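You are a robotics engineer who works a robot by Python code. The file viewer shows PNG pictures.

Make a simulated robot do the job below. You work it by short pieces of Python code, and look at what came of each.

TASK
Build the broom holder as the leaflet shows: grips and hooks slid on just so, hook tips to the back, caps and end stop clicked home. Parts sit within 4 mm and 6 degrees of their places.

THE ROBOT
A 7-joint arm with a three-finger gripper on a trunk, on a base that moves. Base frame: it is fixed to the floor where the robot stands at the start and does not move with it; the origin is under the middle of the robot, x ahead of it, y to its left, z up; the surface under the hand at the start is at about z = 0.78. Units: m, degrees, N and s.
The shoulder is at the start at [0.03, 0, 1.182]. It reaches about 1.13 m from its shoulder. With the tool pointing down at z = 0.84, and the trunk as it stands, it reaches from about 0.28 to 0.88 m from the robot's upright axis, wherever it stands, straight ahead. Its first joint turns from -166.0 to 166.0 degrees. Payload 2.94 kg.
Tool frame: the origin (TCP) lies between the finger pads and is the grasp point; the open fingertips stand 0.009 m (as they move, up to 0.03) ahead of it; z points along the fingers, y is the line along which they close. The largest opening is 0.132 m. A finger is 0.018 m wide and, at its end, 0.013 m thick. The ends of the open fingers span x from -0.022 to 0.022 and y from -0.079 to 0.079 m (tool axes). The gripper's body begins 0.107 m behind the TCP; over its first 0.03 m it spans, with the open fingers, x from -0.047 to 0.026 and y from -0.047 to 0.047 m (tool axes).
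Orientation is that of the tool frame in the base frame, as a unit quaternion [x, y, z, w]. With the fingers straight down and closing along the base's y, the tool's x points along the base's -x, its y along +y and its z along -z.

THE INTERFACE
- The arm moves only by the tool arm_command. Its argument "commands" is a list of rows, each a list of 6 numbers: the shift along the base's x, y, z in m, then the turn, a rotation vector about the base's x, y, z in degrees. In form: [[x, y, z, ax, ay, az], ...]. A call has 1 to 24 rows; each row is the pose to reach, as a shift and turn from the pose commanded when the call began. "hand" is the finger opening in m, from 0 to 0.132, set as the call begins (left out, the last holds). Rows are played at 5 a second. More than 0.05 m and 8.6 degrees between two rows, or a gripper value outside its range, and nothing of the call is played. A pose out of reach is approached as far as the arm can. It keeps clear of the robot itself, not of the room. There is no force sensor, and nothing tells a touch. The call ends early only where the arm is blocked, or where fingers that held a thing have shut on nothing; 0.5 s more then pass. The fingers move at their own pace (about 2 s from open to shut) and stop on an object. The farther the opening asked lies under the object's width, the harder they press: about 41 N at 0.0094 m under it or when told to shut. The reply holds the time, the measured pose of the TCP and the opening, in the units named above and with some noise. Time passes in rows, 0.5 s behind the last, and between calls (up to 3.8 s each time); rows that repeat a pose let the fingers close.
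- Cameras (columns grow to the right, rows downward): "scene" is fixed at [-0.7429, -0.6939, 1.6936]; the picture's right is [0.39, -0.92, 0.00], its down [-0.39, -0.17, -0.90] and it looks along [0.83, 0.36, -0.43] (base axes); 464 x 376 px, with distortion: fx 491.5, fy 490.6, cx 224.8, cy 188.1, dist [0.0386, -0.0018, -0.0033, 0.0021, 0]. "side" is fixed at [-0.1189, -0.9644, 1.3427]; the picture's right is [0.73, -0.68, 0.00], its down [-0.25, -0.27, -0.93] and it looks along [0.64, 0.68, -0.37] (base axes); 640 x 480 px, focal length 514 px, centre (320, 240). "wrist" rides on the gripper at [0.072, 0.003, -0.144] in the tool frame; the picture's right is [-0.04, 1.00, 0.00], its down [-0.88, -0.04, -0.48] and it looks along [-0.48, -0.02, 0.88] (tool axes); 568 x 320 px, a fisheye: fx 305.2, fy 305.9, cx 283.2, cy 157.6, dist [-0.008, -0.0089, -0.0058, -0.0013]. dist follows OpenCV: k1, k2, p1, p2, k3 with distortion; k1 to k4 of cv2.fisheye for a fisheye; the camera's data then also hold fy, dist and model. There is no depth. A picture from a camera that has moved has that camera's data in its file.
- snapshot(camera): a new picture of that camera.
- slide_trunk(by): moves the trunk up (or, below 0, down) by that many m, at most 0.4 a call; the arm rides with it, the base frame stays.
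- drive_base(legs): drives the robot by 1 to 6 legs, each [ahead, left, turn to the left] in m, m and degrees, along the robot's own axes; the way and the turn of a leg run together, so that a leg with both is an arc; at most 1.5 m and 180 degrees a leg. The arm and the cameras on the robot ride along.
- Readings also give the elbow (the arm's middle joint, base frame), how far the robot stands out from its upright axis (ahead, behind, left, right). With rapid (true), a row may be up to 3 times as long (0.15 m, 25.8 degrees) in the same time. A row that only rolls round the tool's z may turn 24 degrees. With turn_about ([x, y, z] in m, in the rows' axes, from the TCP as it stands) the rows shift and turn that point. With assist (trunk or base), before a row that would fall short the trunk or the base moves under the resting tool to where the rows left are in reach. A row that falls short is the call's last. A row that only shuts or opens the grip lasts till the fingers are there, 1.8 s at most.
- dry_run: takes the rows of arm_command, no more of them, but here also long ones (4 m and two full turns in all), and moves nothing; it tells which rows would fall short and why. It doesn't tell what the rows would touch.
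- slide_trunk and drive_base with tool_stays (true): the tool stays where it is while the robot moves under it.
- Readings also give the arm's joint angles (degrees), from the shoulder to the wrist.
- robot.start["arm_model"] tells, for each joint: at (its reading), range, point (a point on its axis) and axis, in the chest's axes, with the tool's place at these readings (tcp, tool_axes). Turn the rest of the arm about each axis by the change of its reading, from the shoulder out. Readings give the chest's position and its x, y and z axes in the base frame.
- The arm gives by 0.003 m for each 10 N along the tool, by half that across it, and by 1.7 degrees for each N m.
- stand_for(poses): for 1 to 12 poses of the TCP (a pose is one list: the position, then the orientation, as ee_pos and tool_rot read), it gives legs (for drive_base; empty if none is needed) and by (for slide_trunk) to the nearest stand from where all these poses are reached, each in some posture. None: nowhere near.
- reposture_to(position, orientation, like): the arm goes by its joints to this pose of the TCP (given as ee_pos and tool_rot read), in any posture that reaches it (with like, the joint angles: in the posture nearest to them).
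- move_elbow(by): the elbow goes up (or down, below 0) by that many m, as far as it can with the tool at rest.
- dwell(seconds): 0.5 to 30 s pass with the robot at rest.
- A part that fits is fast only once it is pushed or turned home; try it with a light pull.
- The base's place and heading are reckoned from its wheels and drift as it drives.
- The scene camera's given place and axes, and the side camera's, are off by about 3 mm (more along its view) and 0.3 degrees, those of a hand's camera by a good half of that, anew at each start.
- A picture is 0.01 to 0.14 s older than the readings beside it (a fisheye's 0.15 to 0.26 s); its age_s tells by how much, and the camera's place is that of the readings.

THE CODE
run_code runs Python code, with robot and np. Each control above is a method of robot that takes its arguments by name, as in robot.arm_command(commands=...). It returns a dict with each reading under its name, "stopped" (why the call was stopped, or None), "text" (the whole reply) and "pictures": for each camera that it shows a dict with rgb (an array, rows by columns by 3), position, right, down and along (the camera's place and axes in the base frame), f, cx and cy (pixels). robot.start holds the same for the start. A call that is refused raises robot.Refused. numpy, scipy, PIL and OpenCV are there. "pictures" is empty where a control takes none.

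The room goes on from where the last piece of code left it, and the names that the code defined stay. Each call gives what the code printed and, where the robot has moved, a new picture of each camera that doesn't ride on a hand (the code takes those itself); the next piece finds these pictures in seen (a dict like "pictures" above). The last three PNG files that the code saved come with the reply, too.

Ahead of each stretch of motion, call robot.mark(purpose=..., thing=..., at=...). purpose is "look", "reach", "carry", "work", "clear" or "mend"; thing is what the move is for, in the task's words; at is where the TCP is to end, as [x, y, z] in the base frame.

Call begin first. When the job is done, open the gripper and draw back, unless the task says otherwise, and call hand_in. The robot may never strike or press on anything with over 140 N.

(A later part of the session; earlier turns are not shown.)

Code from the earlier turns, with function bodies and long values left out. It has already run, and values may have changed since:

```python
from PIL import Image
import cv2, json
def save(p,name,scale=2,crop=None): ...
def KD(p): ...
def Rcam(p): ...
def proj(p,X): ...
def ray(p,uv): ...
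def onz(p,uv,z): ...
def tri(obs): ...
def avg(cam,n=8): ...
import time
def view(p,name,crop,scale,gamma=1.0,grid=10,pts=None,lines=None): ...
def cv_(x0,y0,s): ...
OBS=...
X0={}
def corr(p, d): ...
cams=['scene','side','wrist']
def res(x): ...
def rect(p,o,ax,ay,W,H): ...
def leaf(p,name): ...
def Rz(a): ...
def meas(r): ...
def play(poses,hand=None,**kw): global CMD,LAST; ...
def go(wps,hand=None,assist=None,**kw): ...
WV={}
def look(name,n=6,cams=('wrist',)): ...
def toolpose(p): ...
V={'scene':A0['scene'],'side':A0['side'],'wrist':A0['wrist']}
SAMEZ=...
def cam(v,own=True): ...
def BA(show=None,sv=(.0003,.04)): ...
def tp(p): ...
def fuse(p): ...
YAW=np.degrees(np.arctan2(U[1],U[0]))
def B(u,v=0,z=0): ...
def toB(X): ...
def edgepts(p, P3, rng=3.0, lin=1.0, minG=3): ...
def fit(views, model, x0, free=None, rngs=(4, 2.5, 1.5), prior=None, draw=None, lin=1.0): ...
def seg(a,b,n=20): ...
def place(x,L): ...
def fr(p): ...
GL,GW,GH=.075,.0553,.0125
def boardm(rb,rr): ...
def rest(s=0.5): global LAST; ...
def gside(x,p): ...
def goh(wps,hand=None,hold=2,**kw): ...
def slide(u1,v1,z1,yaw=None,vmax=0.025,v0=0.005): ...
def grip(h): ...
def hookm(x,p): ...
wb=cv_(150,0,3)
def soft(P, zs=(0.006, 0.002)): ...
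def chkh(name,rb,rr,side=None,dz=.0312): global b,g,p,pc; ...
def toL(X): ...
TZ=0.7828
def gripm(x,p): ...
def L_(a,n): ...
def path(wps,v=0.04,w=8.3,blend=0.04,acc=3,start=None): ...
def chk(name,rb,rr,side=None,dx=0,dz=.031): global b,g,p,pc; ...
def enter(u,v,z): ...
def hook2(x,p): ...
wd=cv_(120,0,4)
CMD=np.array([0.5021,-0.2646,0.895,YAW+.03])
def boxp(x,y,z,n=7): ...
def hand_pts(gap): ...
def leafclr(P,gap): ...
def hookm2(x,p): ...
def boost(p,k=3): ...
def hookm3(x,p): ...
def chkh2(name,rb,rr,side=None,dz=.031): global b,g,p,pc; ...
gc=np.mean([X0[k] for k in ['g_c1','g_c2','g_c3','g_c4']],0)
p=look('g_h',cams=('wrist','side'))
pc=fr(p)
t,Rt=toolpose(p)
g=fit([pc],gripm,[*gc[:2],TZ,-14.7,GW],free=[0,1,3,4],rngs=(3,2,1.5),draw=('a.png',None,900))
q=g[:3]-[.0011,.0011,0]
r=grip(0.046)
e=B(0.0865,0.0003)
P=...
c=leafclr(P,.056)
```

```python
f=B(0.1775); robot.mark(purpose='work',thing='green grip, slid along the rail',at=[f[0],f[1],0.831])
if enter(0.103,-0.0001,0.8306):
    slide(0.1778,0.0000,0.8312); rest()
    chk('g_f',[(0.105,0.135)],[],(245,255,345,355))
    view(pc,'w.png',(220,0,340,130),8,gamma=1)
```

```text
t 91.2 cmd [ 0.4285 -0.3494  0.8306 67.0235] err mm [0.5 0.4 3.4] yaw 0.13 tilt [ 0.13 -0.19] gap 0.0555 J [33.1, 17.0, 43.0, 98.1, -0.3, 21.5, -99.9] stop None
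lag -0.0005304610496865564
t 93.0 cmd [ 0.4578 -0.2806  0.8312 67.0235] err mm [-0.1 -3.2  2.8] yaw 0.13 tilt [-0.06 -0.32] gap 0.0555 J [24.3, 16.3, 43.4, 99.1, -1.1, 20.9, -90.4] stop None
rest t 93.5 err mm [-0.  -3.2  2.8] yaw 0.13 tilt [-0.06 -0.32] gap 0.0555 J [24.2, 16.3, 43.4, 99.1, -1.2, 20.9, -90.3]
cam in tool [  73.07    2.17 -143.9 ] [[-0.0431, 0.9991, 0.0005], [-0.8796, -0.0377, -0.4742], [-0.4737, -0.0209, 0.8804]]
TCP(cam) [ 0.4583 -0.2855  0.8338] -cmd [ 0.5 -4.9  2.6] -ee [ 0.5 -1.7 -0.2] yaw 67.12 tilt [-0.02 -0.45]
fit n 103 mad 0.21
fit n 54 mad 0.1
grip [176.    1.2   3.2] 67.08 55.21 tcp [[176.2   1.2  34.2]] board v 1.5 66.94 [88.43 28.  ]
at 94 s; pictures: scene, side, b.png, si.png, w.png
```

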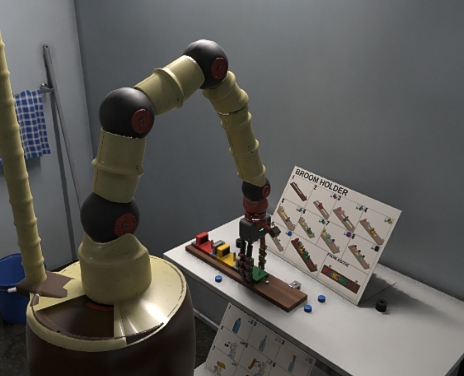

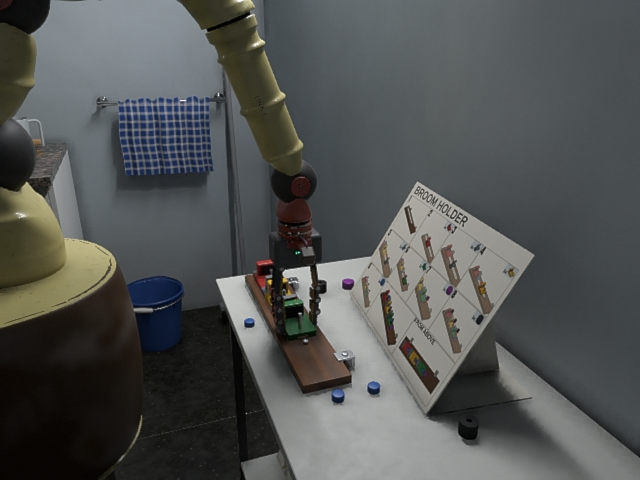

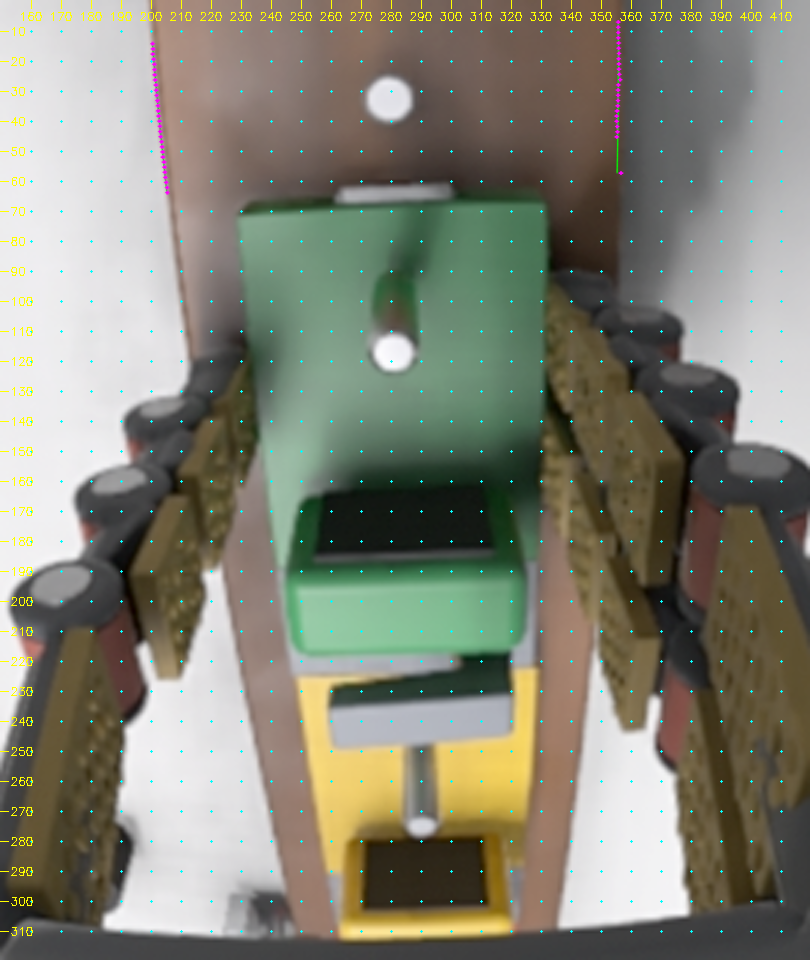

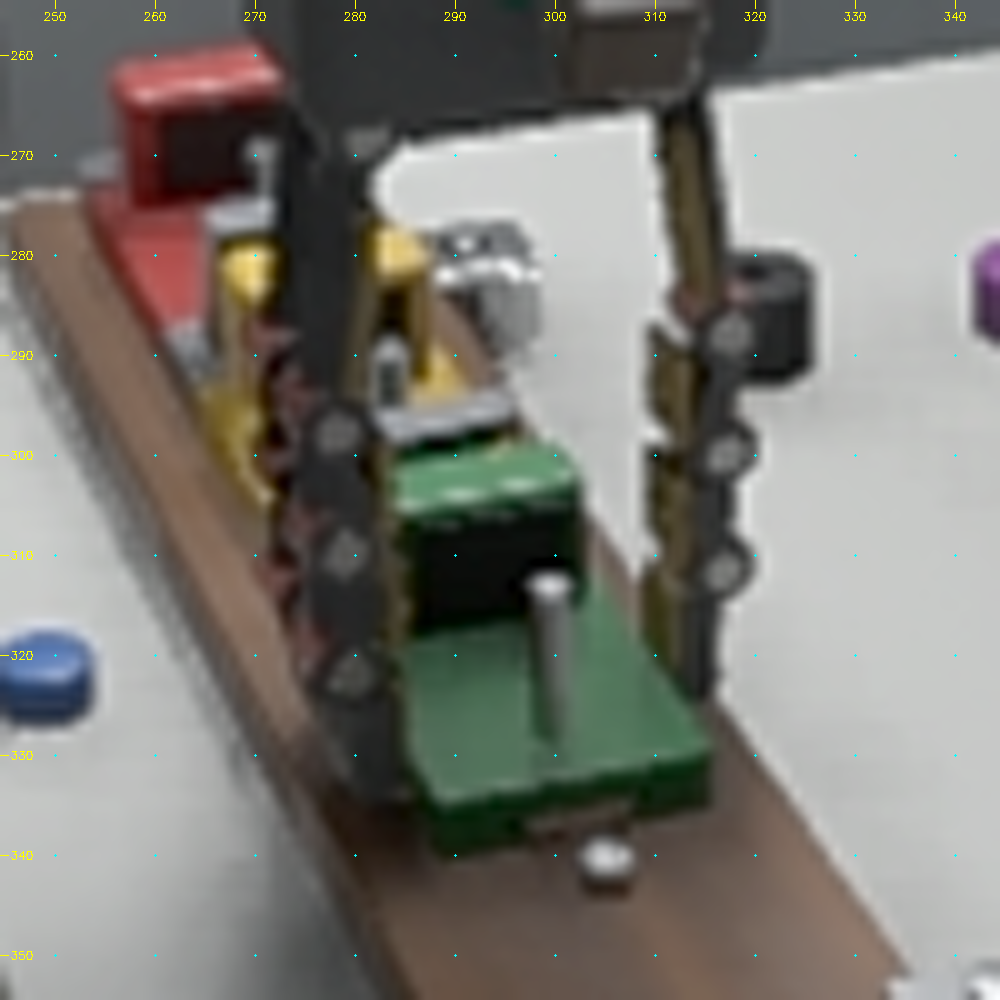

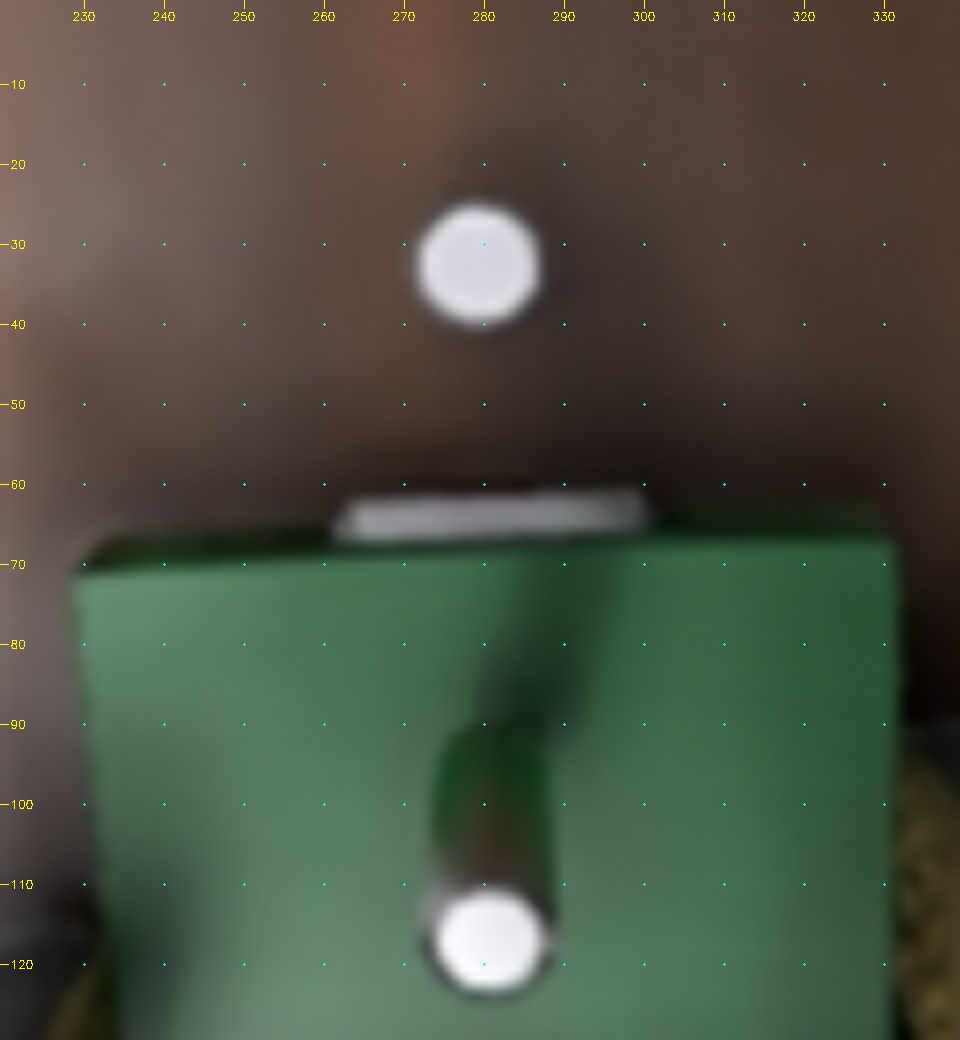

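```python
def circ(c,r,a0=0,a1=360,n=40):
    a=np.radians(np.linspace(a0,a1,n)); return np.c_[c[0]+r*np.cos(a),c[1]+r*np.sin(a),np.full(n,c[2])]
def disc(pc,uv,z,r,draw=None):
    c=onz(pc,uv,z)[0]
    x=fit([pc],lambda x,p:[circ([x[0],x[1],z],x[2])],[c[0],c[1],r],rngs=(2,1.5,1.2),draw=draw)
    return proj(pc,[x[0],x[1],z])[0],np.array([x[0],x[1],z]),x[2]
def cylm(x,p):
    # x: centre x,y, bottom z, radius, height ; outline of an upright cylinder
    d=p['position'][:2]-x[:2]; D=np.linalg.norm(d); a=np.degrees(np.arctan2(d[1],d[0])); hf=np.degrees(np.arccos(min(.99,x[3]/D)))
    L=[circ([x[0],x[1],x[2]],x[3]-.0002,a-hf+10,a+hf-10,25),circ([x[0],x[1],x[2]+x[4]],x[3]-.0002,a+hf+10,a+360-hf-10,30)]
    for s in(1,-1):
        e=x[:2]+x[3]*np.array([np.cos(np.radians(a+s*hf)),np.sin(np.radians(a+s*hf))]); L.append(seg([*e,x[2]+.001],[*e,x[2]+x[4]-.001],6))
    return L
pu=fit([fr(WV['g_h'])],cylm,[*X0['purple'][:2],TZ,.013,.018],free=[0,1,3,4],draw=('a.png',None,700)); print(pu)
robot.mark(purpose='clear',thing='green grip',at=[CMD[0],CMD[1],0.89])
grip(0.068)
robot.mark(purpose='reach',thing='end stop',at=[pu[0],pu[1],0.812])
P=path([[CMD[0],CMD[1],0.895,CMD[3]],[*B(.27,.09)[:2],0.892,72],[pu[0]-.001,pu[1]-.001,0.865,75]],blend=[.02,.06]); c=leafclr(P,.05); print(len(P),c,np.c_[toB(P[:,:3]).round(3)])
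print(leafclr(np.array([[pu[0],pu[1],z,75] for z in (.86,.84,.81)]),.04)[1:])
assert c.min()>15
play(P[:4]); play(P[4:],hand=0.040); rest()
p=look('pu_h',cams=('wrist','side')); tp(p); fuse(p); pc=fr(p); t,Rt=toolpose(p)
pu=fit([pc],cylm,pu,free=[0,1,3,4],draw=('a.png',None,800)); print(pu,(pu[:3]-t)@Rt,t-CMD[:3])
view(p,'w.png',(0,0,568,320),2.5,grid=20);
```

```text
fit n 67 mad 0.09
[ 0.68905944 -0.20161659  0.7828      0.01462394  0.0174947 ]
t 95.1 cmd [ 0.4578 -0.2806  0.8312 67.0235] err mm [1.5 1.  0.1] yaw 0.13 tilt [ 0.38 -0.16] gap 0.068 J [24.2, 16.2, 43.6, 99.2, 0.2, 20.4, -91.5] stop None
11 [109. 112. 120. 118.  98.  77.  54.  29.  17.  25.  35.] [[ 0.178 -0.     0.041]
 [ 0.178 -0.     0.058]
 [ 0.179  0.001  0.085]
 [ 0.199  0.021  0.095]
 [ 0.225  0.046  0.095]
 [ 0.251  0.072  0.093]
 [ 0.275  0.099  0.089]
 [ 0.297  0.126  0.082]
 [ 0.318  0.154  0.074]
 [ 0.332  0.172  0.069]
 [ 0.339  0.182  0.066]]
[24. 19.]
t 96.8 cmd [ 0.485  -0.2692  0.8943 68.1627] err mm [2.7 2.  2.5] yaw -0.08 tilt [0. 0.] gap 0.068 J [21.5, 12.4, 39.2, 99.1, 0.1, 29.2, -89.7] stop None
t 99.2 cmd [ 0.6881 -0.2026  0.865  75.    ] err mm [ 2.1  1.9 -0.4] yaw 0.14 tilt [-0.14  0.18] gap 0.04 J [9.8, 36.4, 29.6, 71.5, 0.2, 42.3, -85.1] stop None
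rest t 99.7 err mm [ 2.   1.9 -0.4] yaw 0.14 tilt [-0.14  0.18] gap 0.04 J [9.8, 36.4, 29.6, 71.5, 0.2, 42.3, -85.1]
cam in tool [  72.34    2.27 -144.77] [[-0.0443, 0.999, 0.0002], [-0.8789, -0.0389, -0.4753], [-0.4749, -0.0212, 0.8798]]
TCP(cam) [ 0.691  -0.2014  0.8653] -cmd [3.  1.2 0.3] -ee [ 0.9 -0.7  0.7] yaw 75.03 tilt [-0.08  0.14]
fit n 65 mad 0.09
[ 0.68958672 -0.20234178  0.7828      0.01464359  0.0174394 ] [ 0.0012351  -0.00018542  0.08252315] [0.00181165 0.0012903  0.00032587]
at 100 s; pictures: scene, side, a.png, w.png
```

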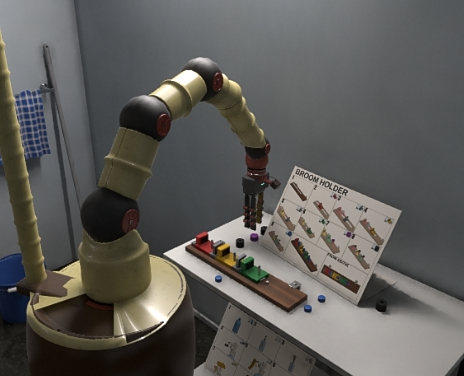

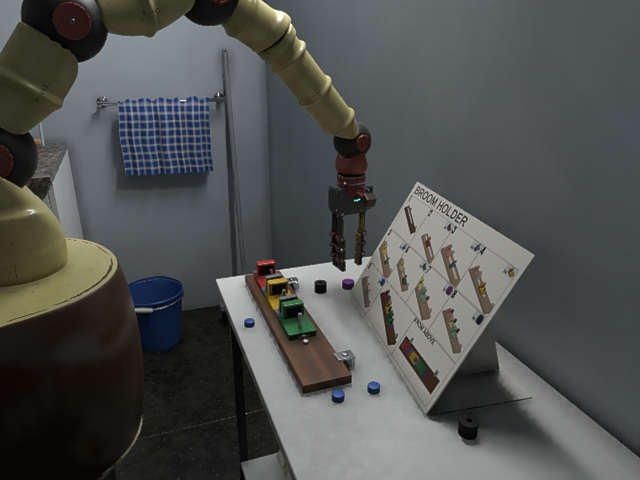

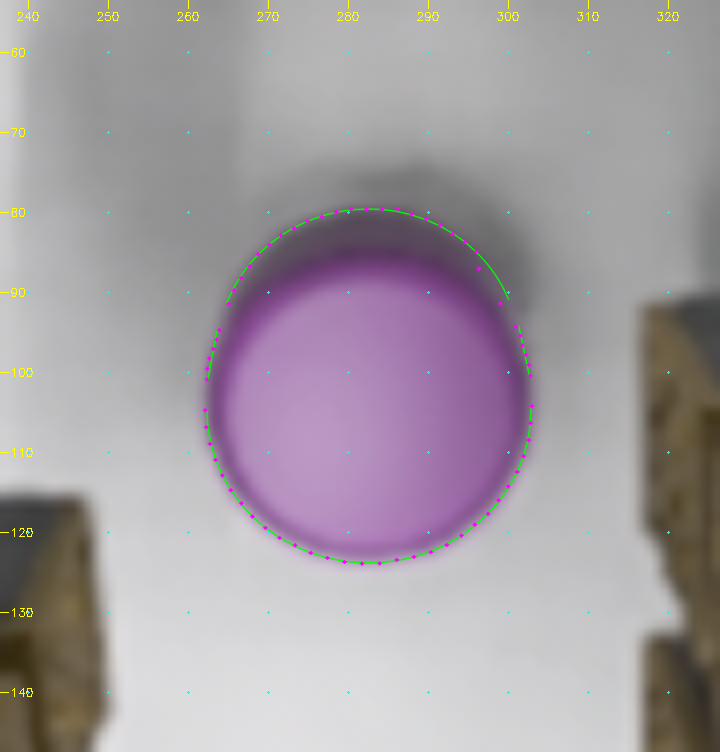

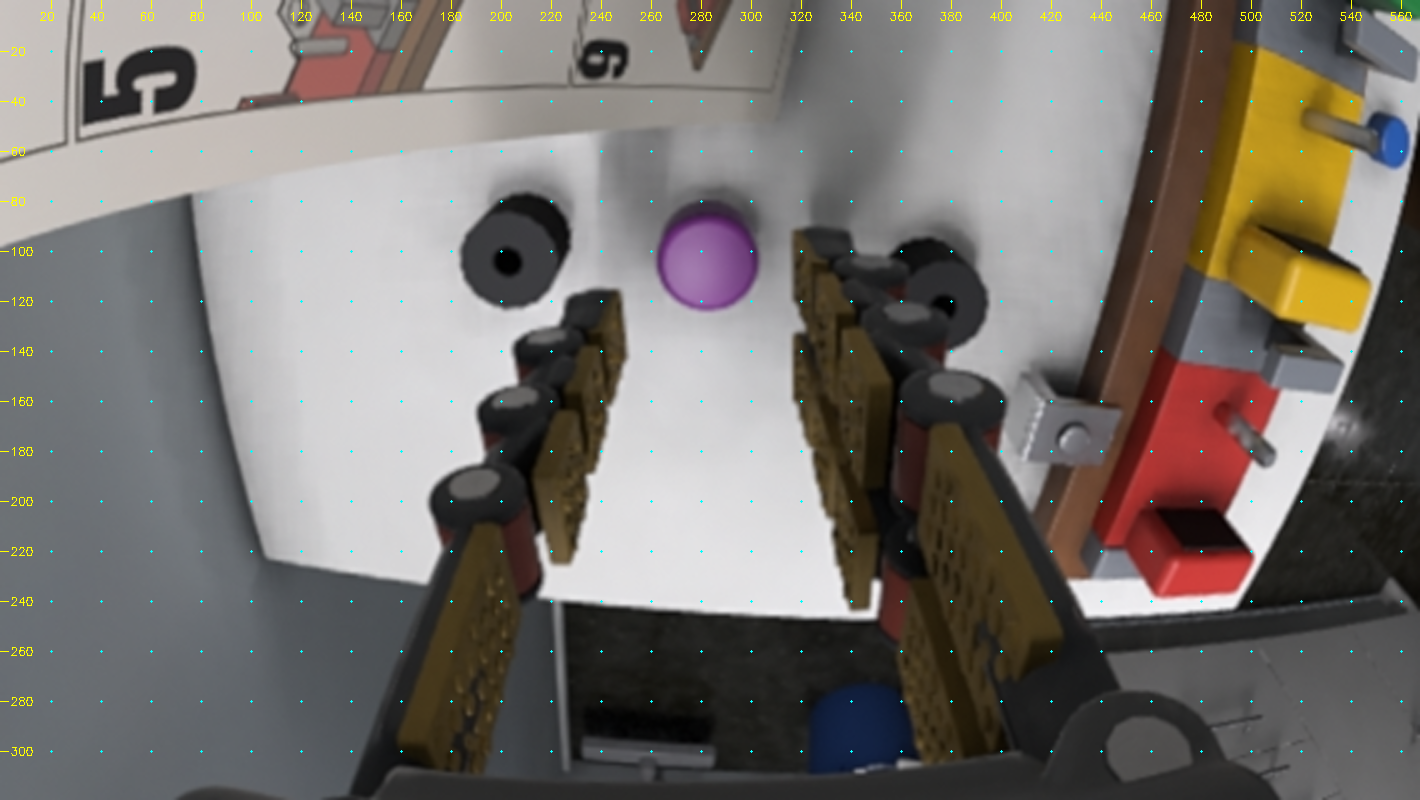

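```python
q=pu[:3]-[.0015,.0008,0]
go([q[0],q[1],0.8128,75],v=.024)
r=grip(0.018); rest()
p=look('pu_g',cams=('wrist','side')); tp(p); fuse(p); pc=fr(p); t,Rt=toolpose(p)
pg=fit([pc],cylm,[*(t+Rt@[0,0,.03])[:2],TZ,.0145,.0175],free=[0,1,3,4],draw=('a.png',None,900)); print(pg,(pg[:3]-t)@Rt,t-CMD[:3])
```

```text
t 101.3 cmd [ 0.6881 -0.2031  0.8128 75.    ] err mm [2.2 1.1 1.5] yaw 0.14 tilt [-0.23  0.11] gap 0.04 J [9.9, 40.9, 30.8, 69.4, 0.2, 38.8, -85.1] stop None
t 102.7 cmd [ 0.6881 -0.2031  0.8128 75.    ] err mm [1.9 1.6 1.8] yaw 0.14 tilt [-0.04 -0.32] gap 0.0287 J [9.7, 40.7, 30.9, 69.6, -0.4, 38.4, -84.4] stop None
rest t 103.2 err mm [1.9 1.5 1.8] yaw 0.14 tilt [-0.04 -0.32] gap 0.0287 J [9.7, 40.7, 30.9, 69.6, -0.4, 38.4, -84.4]
cam in tool [  72.73    3.05 -144.4 ] [[-0.0441, 0.999, 0.0001], [-0.8789, -0.0387, -0.4755], [-0.475, -0.0211, 0.8797]]
TCP(cam) [ 0.69   -0.2024  0.815 ] -cmd [2.  0.7 2.2] -ee [ 0.  -0.8  0.4] yaw 75.04 tilt [ 0.02 -0.35]
fit n 53 mad 0.12
[ 0.6892813  -0.20244581  0.7828      0.01507666  0.01530884] [0.0002255  0.00024426 0.0314838 ] [0.00149051 0.00103775 0.00148231]
at 103 s; pictures: scene, side, a.png
```

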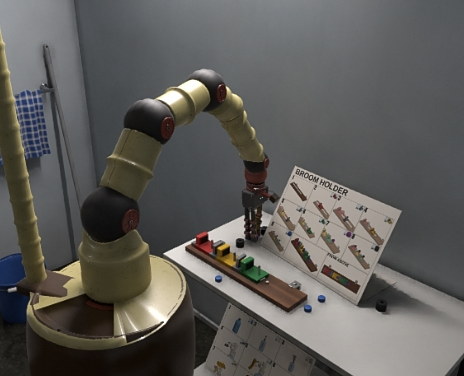

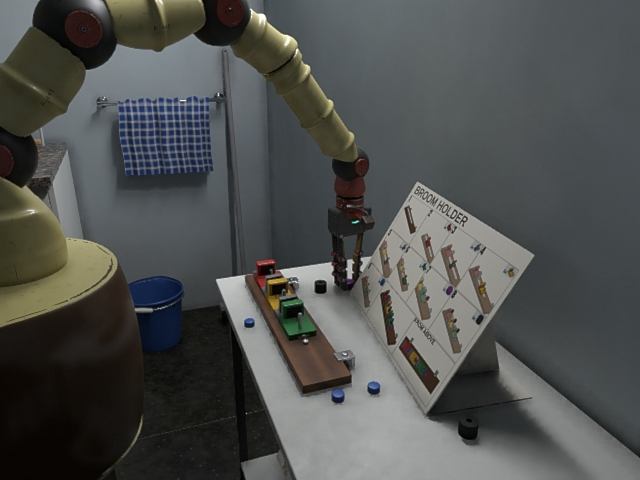

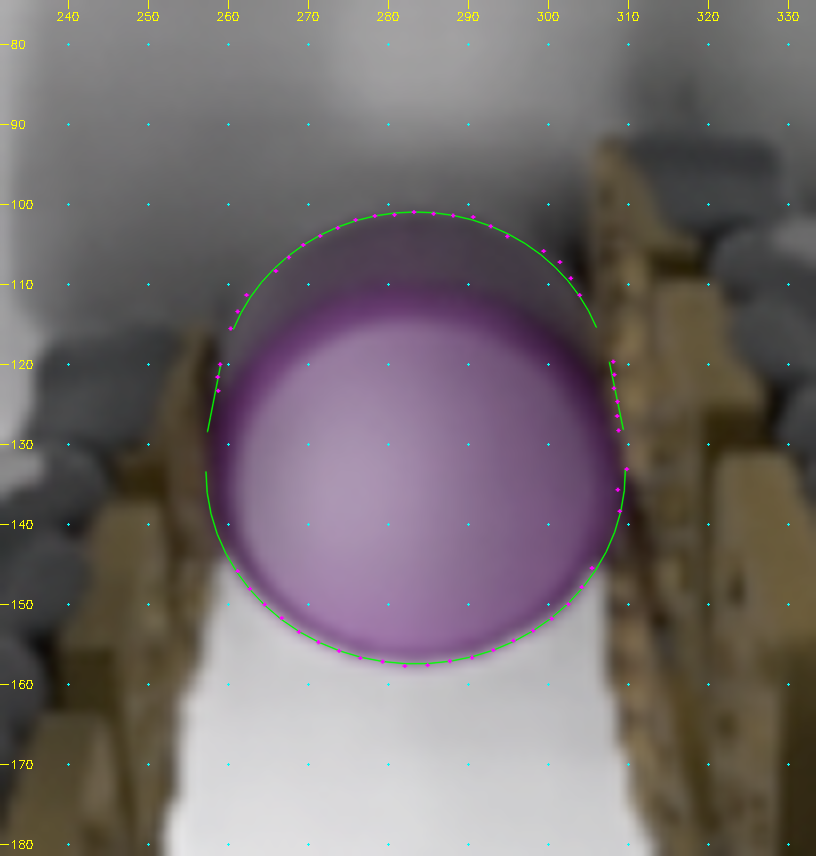

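```python
for v in ['h1_s','h1_f','y_s','y_f','drv','h2_s','h2_m','h2_f','g_s','g_f','pu_h']: V[v]=WV[v]
PZ=0.8445
def addf(v,k,uv,z,r):
    q,X,rr=disc(fr(V[v]),uv,z,r); OBS.setdefault(k,{})[v]=tuple(q); X0.setdefault(k,X)
    print(v,k,q.round(2),(q-uv).round(1),(toB(X)*1000).round(1),round(rr*1000,2))
import io,contextlib
_fit=fit
def fit(*a,**k):
    with contextlib.redirect_stdout(io.StringIO()): return _fit(*a,**k)
addf('g_f','stud',wb(389,99),.808,.004); addf('h2_m','stud',wb(416,752),.808,.004); addf('h2_f','stud',wb(417,785),.808,.004)
addf('g_f','PG',wb(394,353),PZ,.003)
addf('y_f','PY',wb(392,303),PZ,.003); addf('drv','PY',wd(849,687),PZ,.003); addf('h2_m','PY',wb(378,249),PZ,.003); addf('h2_f','PY',wb(387,334),PZ,.003); addf('g_f','PY',wb(422,825),PZ,.003)
addf('red_f','PR',wb(393,351),PZ,.003); addf('h1_f','PR',wb(407,667),PZ,.003); addf('y_f','PR',wb(414,799),PZ,.003); addf('drv','PR',wd(824,1068),PZ,.003)
def sheet(items,name,R=16,S=9,cols=5):
    tiles=[]
    for v,k in items:
        uv=np.array(OBS[k][v]); im=cv2.getRectSubPix(V[v]['rgb'],(2*R+1,2*R+1),(float(uv[0]),float(uv[1]))); im=cv2.resize(im,None,fx=S,fy=S,interpolation=cv2.INTER_CUBIC)
        c=im.shape[0]//2; cv2.drawMarker(im,(c,c),(255,0,255),cv2.MARKER_CROSS,14,1); cv2.putText(im,v+' '+k,(3,14),0,.5,(255,255,0),1); tiles.append(im)
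    while len(tiles)%cols: tiles.append(tiles[0]*0)
    Image.fromarray(np.vstack([np.hstack(tiles[i:i+cols]) for i in range(0,len(tiles),cols)])).save(name)
OBS['clampscrew'].update(h1_s=wb(104,183),y_s=wb(96,202),g_s=wb(119,249),h2_m=wb(597,876),h2_f=wb(590,901))
OBS['screw2'].update(y_f=wb(208,736),drv=wd(606,1014),pu_h=cv_(0,0,2.5)(1076,439))
OBS['roll1'].update(drv=wd(368,908)); OBS['roll2'].update(pu_h=cv_(0,0,2.5)(507,262))
OBS['bd_nf']['h2_s']=wb(256,777); OBS['bd_nb']['h2_s']=wb(576,766)
OBS['bd_fb'].update(h1_f=wb(263,798),y_f=wb(280,874),drv=wd(655,1147)); OBS['bd_ff'].update(h1_f=wb(573,786),y_f=wb(564,863),drv=wd(932,1131))
sheet([(v,k) for k in ['stud','PG','PY','PR','clampscrew','screw2'] for v in OBS[k] if v not in cams],'a.png',cols=6,R=13)
sheet([(v,k) for k in ['bd_nf','bd_nb','bd_fb','bd_ff','roll1','roll2'] for v in OBS[k] if v not in cams],'b.png',cols=6,R=13)
```

```text
g_f stud [279.33  32.63] [-0. -0.] [[119.7   0.9   9.1]] 3.93
h2_m stud [288.21 250.37] [-0.1  0. ] [[119.1   0.9   9.1]] 4.89
h2_f stud [288.7  262.34] [0. 1.] [[118.9   1.1   9.1]] 3.75
g_f PG [280.71 117.1 ] [-0.3 -0.2] [[155.1   1.5  45.6]] 2.91
y_f PY [280.31 100.86] [-0.   0.2] [[259.3   0.2  45.6]] 2.84
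drv PY [331.79 171.73] [-0.1  0.4] [[258.5  -0.   45.6]] 2.61
h2_m PY [275.57  82.72] [-0.1  0.1] [[256.8  -0.   45.6]] 2.77
h2_f PY [279.   111.96] [0.3 1. ] [[257.5   0.5  45.6]] 2.76
g_f PY [290.11 275.2 ] [-0.2  0.5] [[263.1   0.3  45.6]] 2.99
red_f PR [280.54 116.68] [-0.1  0. ] [[364.1  -0.   45.6]] 2.9
h1_f PR [285.2 222.5] [-0.1  0.5] [[365.    0.7  45.6]] 2.91
y_f PR [287.6  266.46] [-0.1  0.5] [[365.9   0.8  45.6]] 2.98
drv PR [325.54 267.05] [-0.1  0.4] [[365.8   0.6  45.6]] 2.93
at 103 s; pictures: a.png, b.png
```

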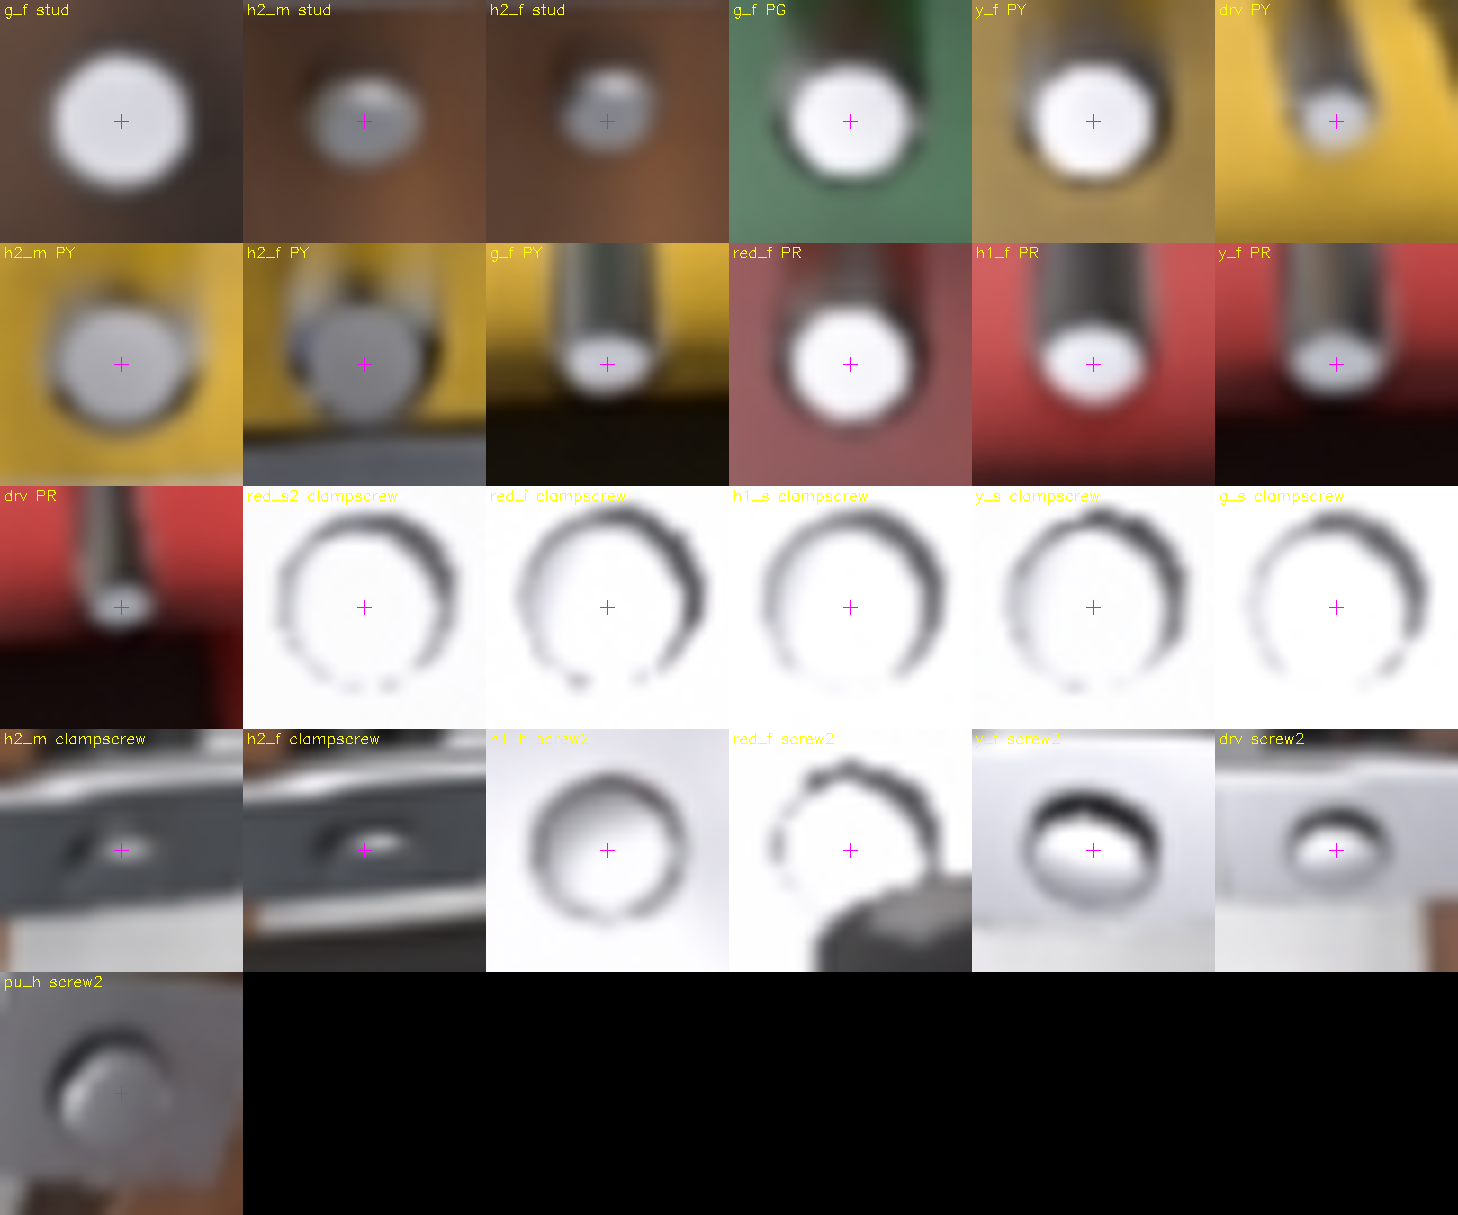

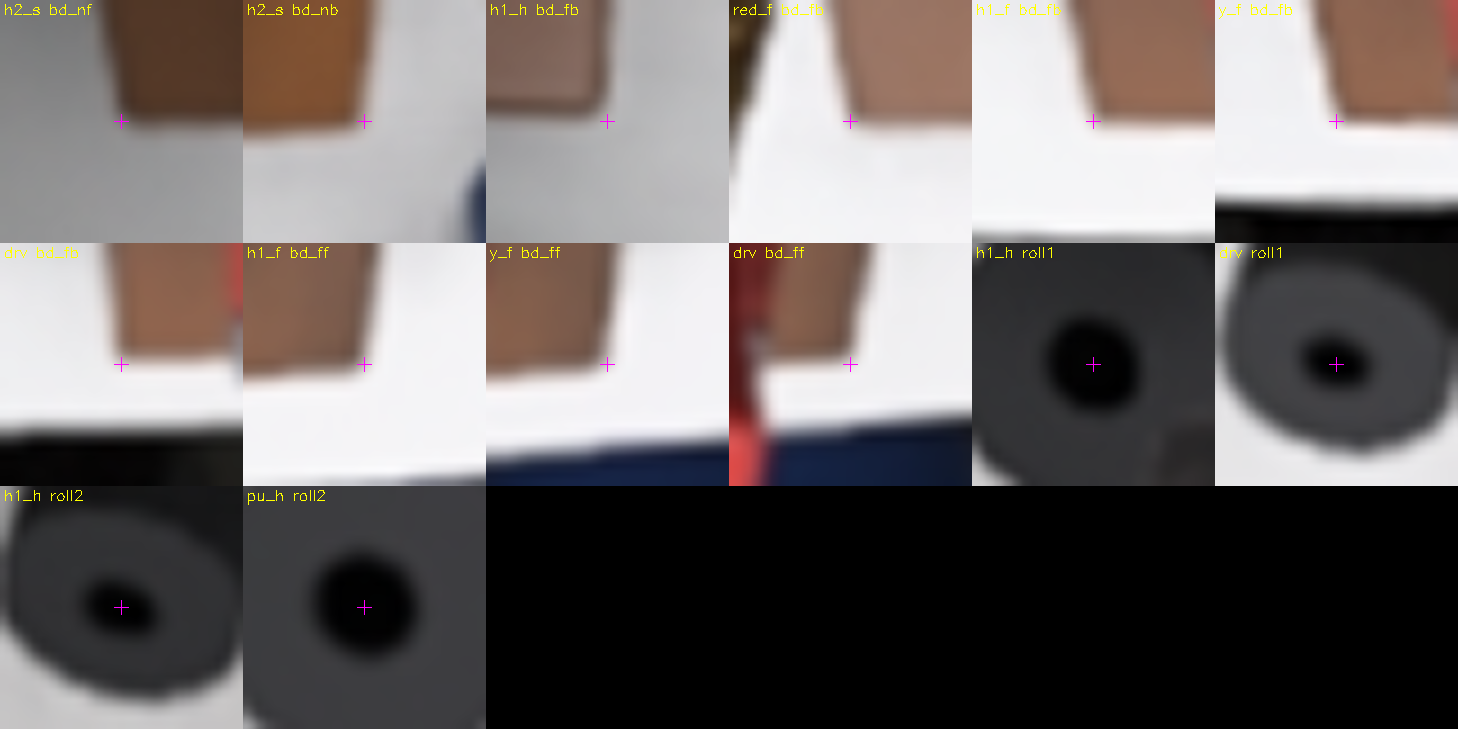

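```python
OBS['bd_fb']['drv']=tuple(np.array(OBS['bd_fb']['drv'])+[-.5,-.6]); OBS['bd_fb']['h1_h']=tuple(np.array(OBS['bd_fb']['h1_h'])+[-.2,-.3])
OBS['clampscrew']['h2_m']=tuple(np.array(OBS['clampscrew']['h2_m'])+[0,.5]); OBS['clampscrew']['h2_f']=tuple(np.array(OBS['clampscrew']['h2_f'])+[.7,0])
OBS['PG']['side']=cv_(245,255,10)(550,583)
SAMEZ.append(['PG','PY','PR']); SAMEZ[4].append('roll2')
t_=time.time()
BA(sv=(.0008,.08),show=['bd_nf','bd_nb','bd_ff','bd_fb','stud','PG','PY','PR','roll1','roll2','roll3','g_c1','g_b1','gpin','screw2','clampscrew','cap1','cap2','cap3']); print(time.time()-t_)
for k in ['stud','PG','PY','PR','clampscrew','screw2','bd_nf','bd_nb','bd_ff','bd_fb']: print(k,(toB(X0[k])*1000).round(2))
```

```text
scene [-0.03 -1.88 -4.68] [-0.    0.32  0.07] sd [2.6 2.8 2.5] [0.1  0.09 0.1 ]
side [ 0.83 -0.36  1.2 ] [ 0.09  0.02 -0.13] sd [1.5 2.  1.9] [0.08 0.08 0.11]
wrist [-0.16 -0.14  2.59] [-0.08  0.02  0.13] sd [0.3 1.  1.8] [0.09 0.09 0.08]
  wrist [ 0.37  0.37 -0.15] [-0.03  0.04  0.02]
  red_h [ 0.61 -0.57  0.38] [0.02 0.02 0.01]
  h1_h [-0.35  0.62 -0.16] [-0.02 -0.   -0.05]
  red_f [-0.4   0.16 -0.25] [-0.03  0.01 -0.01]
  red_s2 [-0.36  0.52  0.02] [-0.01 -0.01 -0.01]
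  red_i [-0.22  0.37  0.05] [-0.01 -0.01 -0.01]
  h1_s [-0.26  0.15 -0.04] [-0.   -0.01 -0.  ]
  h1_f [ 0.17  0.16 -0.18] [-0.01  0.    0.01]
  y_s [ 0.99 -0.04  0.27] [-0.    0.02  0.01]
  y_f [ 0.22 -0.51 -0.91] [-0.   -0.01  0.  ]
  drv [0.5  0.38 0.46] [ 0.03  0.02 -0.01]
  h2_s [-0.15 -0.19  0.56] [ 0.02 -0.    0.01]
  h2_m [-0.23 -0.34 -0.67] [-0.01 -0.03  0.02]
  h2_f [-0.7   0.28  0.28] [-0.   -0.01  0.  ]
  g_s [ 0.42 -0.31  0.05] [0.01 0.01 0.01]
  g_f [ 0.38 -1.72 -0.25] [0.04 0.01 0.01]
  pu_h [-0.46 -1.02  0.93] [ 0.03 -0.03  0.  ]
tip red_h 0.0804 [0.0228 0.0002]
tip wrist 0.1321 [0.0043 0.0001]
rms 0.54902880834199
bd_nf [ 0.348  -0.4271  0.7989] [0.5 0.5 2.2] {'side': [-0.2, 0.3], 'wrist': [-0.2, 0.1], 'scene': [-0.4, -0.2], 'h2_s': [0.3, -0.1]}
bd_nb [ 0.4299 -0.4611  0.7988] [0.5 0.5 2.2] {'side': [0.3, 0.2], 'wrist': [0.4, 0.2], 'scene': [-0.1, -0.3], 'h2_s': [-0.3, 0.0]}
bd_ff [ 0.5247 -0.0109  0.7988] [0.5 0.7 2.2] {'side': [-0.3, -0.1], 'wrist': [-0.1, -0.1], 'scene': [-0.2, -0.3], 'h1_f': [0.0, 0.1], 'y_f': [-0.3, 0.1], 'drv': [0.1, -0.8]}
bd_fb [ 0.6067 -0.045   0.7987] [0.5 0.6 2.2] {'side': [0.4, -0.4], 'wrist': [-0.4, 0.1], 'h1_h': [-0.2, -0.3], 'red_f': [0.1, 0.7], 'h1_f': [-0.1, -0.1], 'y_f': [0.2, -0.1], 'drv': [-0.1, 0.1]}
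stud [ 0.4348 -0.3358  0.807 ] [0.4 0.4 2.1] {'side': [0.2, -0.1], 'wrist': [0.6, 0.0], 'scene': [-0.0, -0.1], 'g_f': [0.0, -0.2], 'h2_m': [-0.1, 0.3], 'h2_f': [0.1, -0.3]}
cap1 [ 0.3824 -0.4753  0.7931] [0.6 0.6 2.2] {'side': [0.1, 0.1], 'wrist': [0.2, -0.1], 'scene': [0.0, -0.1]}
cap2 [ 0.4418 -0.5016  0.793 ] [0.6 0.5 2.2] {'side': [-0.1, -0.1], 'wrist': [-0.1, -0.3], 'scene': [0.1, 0.0], 'red_h': [0.1, 0.0]}
cap3 [ 0.4125 -0.1843  0.7931] [0.6 0.6 2.2] {'side': [-0.1, 0.0], 'wrist': [-0.1, 0.1], 'scene': [-0.1, 0.0]}
roll1 [ 0.6269 -0.1725  0.806 ] [0.5 0.5 2.2] {'side': [0.0, 0.1], 'wrist': [0.2, -0.0], 'scene': [-0.1, 0.2], 'h1_h': [-0.0, 0.1], 'drv': [0.0, -0.1]}
roll3 [ 0.4712 -0.6657  0.8059] [0.7 0.7 2.2] {'side': [0.1, -0.2], 'wrist': [0.4, -0.3], 'scene': [0.2, -0.0], 'red_h': [-0.1, -0.1]}
gpin [ 0.7224 -0.1417  0.8279] [0.7 0.6 2.2] {'side': [0.1, 0.0], 'wrist': [0.1, -0.4], 'scene': [0.1, 0.2], 'h1_h': [0.1, 0.1]}
g_c1 [ 0.7135 -0.1112  0.7954] [0.6 0.6 2.2] {'side': [-0.4, -0.1], 'wrist': [0.2, 0.3], 'scene': [-0.2, -0.1], 'h1_h': [-0.2, 0.0]}
clampscrew [ 0.4599 -0.4151  0.8054] [0.4 0.4 2.1] {'side': [0.1, -0.1], 'wrist': [-0.1, -0.0], 'scene': [0.2, -0.2], 'red_s2': [-0.0, 0.1], 'red_i': [-0.0, 0.1], 'h1_s': [-0.0, 0.0], 'y_s': [0.1, 0.0], 'g_s': [0.1, -0.0], 'h2_m': [-0.1, -0.0], 'h2_f': [-0.1, 0.2]}
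roll2 [ 0.7424 -0.2236  0.8059] [0.7 0.6 2.2] {'h1_h': [0.0, 0.4], 'wrist': [0.2, -0.1], 'pu_h': [0.1, -0.1]}
screw2 [ 0.5885 -0.1124  0.8055] [0.4 0.4 2.1] {'h1_h': [0.1, -0.0], 'red_f': [0.2, -0.2], 'side': [-0.1, -0.1], 'y_f': [-0.1, 0.1], 'drv': [0.0, -0.1], 'pu_h': [-0.3, -0.1]}
g_b1 [ 0.7135 -0.1111  0.7829] [0.6 0.6 2.2] {'h1_h': [-0.1, 0.1]}
PG [ 0.4487 -0.3043  0.8466] [0.4 0.5 2.1] {'g_f': [0.0, 0.1], 'side': [0.1, 0.4]}
PY [ 0.489  -0.2068  0.8466] [0.3 0.3 2.1] {'y_f': [-0.0, -0.2], 'drv': [0.0, 0.4], 'h2_m': [0.1, -0.2], 'h2_f': [-0.1, 0.1], 'g_f': [-0.0, -0.1]}
PR [ 0.5307 -0.1098  0.8466] [0.4 0.5 2.1] {'red_f': [-0.2, -0.1], 'h1_f': [0.1, 0.0], 'y_f': [0.2, 0.2], 'drv': [0.0, 0.0]}
9.321242570877075
stud [[117.98   0.38   8.15]]
PG [[152.37   0.9   47.79]]
PY [[257.85  -0.14  47.74]]
PR [[363.46   0.42  47.7 ]]
clampscrew [[54.74 54.42  6.52]]
screw2 [[383.61  54.65   6.68]]
bd_nf [[  0.01 -43.9    0.  ]]
bd_nb [[ 0.64 44.74 -0.04]]
bd_ff [[452.21 -43.7   -0.05]]
bd_fb [[452.75  45.09  -0.16]]
at 103 s; pictures: none, as the robot has not moved
```

```python
ST=X0['stud'].copy(); q=ST-[.0006,.0002,0]
robot.mark(purpose='carry',thing='end stop',at=[q[0],q[1],0.832])
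P=soft(path([[CMD[0]-.002,CMD[1]+.002,0.868,75],[*B(.28,.125)[:2],0.88,77],[*B(.125,.055)[:2],0.885,83],[q[0],q[1],0.878,85],[q[0],q[1],0.8420,85]],blend=[.02,.04,.04,.018])); c=leafclr(P,.03); print(len(P),c,np.c_[toB(P[:,:3]).round(3)]); assert c.min()>15
play(P); rest()
p=look('pu_s',cams=('wrist','side')); tp(p); fuse(p); pc=fr(p); t,Rt=toolpose(p)
view(pc,'w.png',(150,0,420,320),4,gamma=.8,pts=[X0[k] for k in ['stud','PG','PY','clampscrew']]); view(WV['pu_s_side'],'si.png',(270,295,345,365),13,gamma=.7);
```

```text
14 [ 17.  19.  25.  17.  20.  38.  51.  62.  73.  89. 111. 116. 115. 115.] [[ 0.339  0.181  0.023]
 [ 0.339  0.18   0.041]
 [ 0.335  0.175  0.067]
 [ 0.309  0.151  0.075]
 [ 0.279  0.128  0.08 ]
 [ 0.246  0.11   0.082]
 [ 0.211  0.094  0.083]
 [ 0.177  0.078  0.084]
 [ 0.143  0.061  0.085]
 [ 0.122  0.031  0.083]
 [ 0.118  0.001  0.07 ]
 [ 0.118 -0.     0.049]
 [ 0.118 -0.     0.045]
 [ 0.118 -0.     0.043]]
t 107.0 cmd [ 0.4342 -0.336   0.842  85.    ] err mm [1.5 1.4 1.2] yaw -0.11 tilt [-0.01 -0.32] gap 0.0287 J [31.3, 15.3, 43.0, 99.0, -0.4, 22.2, -115.7] stop None
rest t 107.5 err mm [1.5 1.4 1.2] yaw -0.11 tilt [-0.17 -0.15] gap 0.0287 J [31.3, 15.3, 43.0, 99.0, -0.3, 22.2, -115.8]
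cam in tool [  71.74    2.95 -144.48] [[-0.0458, 0.9989, 0.0041], [-0.8794, -0.0384, -0.4745], [-0.4738, -0.0254, 0.8803]]
TCP(cam) [ 0.4367 -0.3347  0.8436] -cmd [2.5 1.3 1.6] -ee [ 1.  -0.1  0.4] yaw 84.7 tilt [ 0.12 -0.27]
at 108 s; pictures: scene, side, w.png, si.png
```

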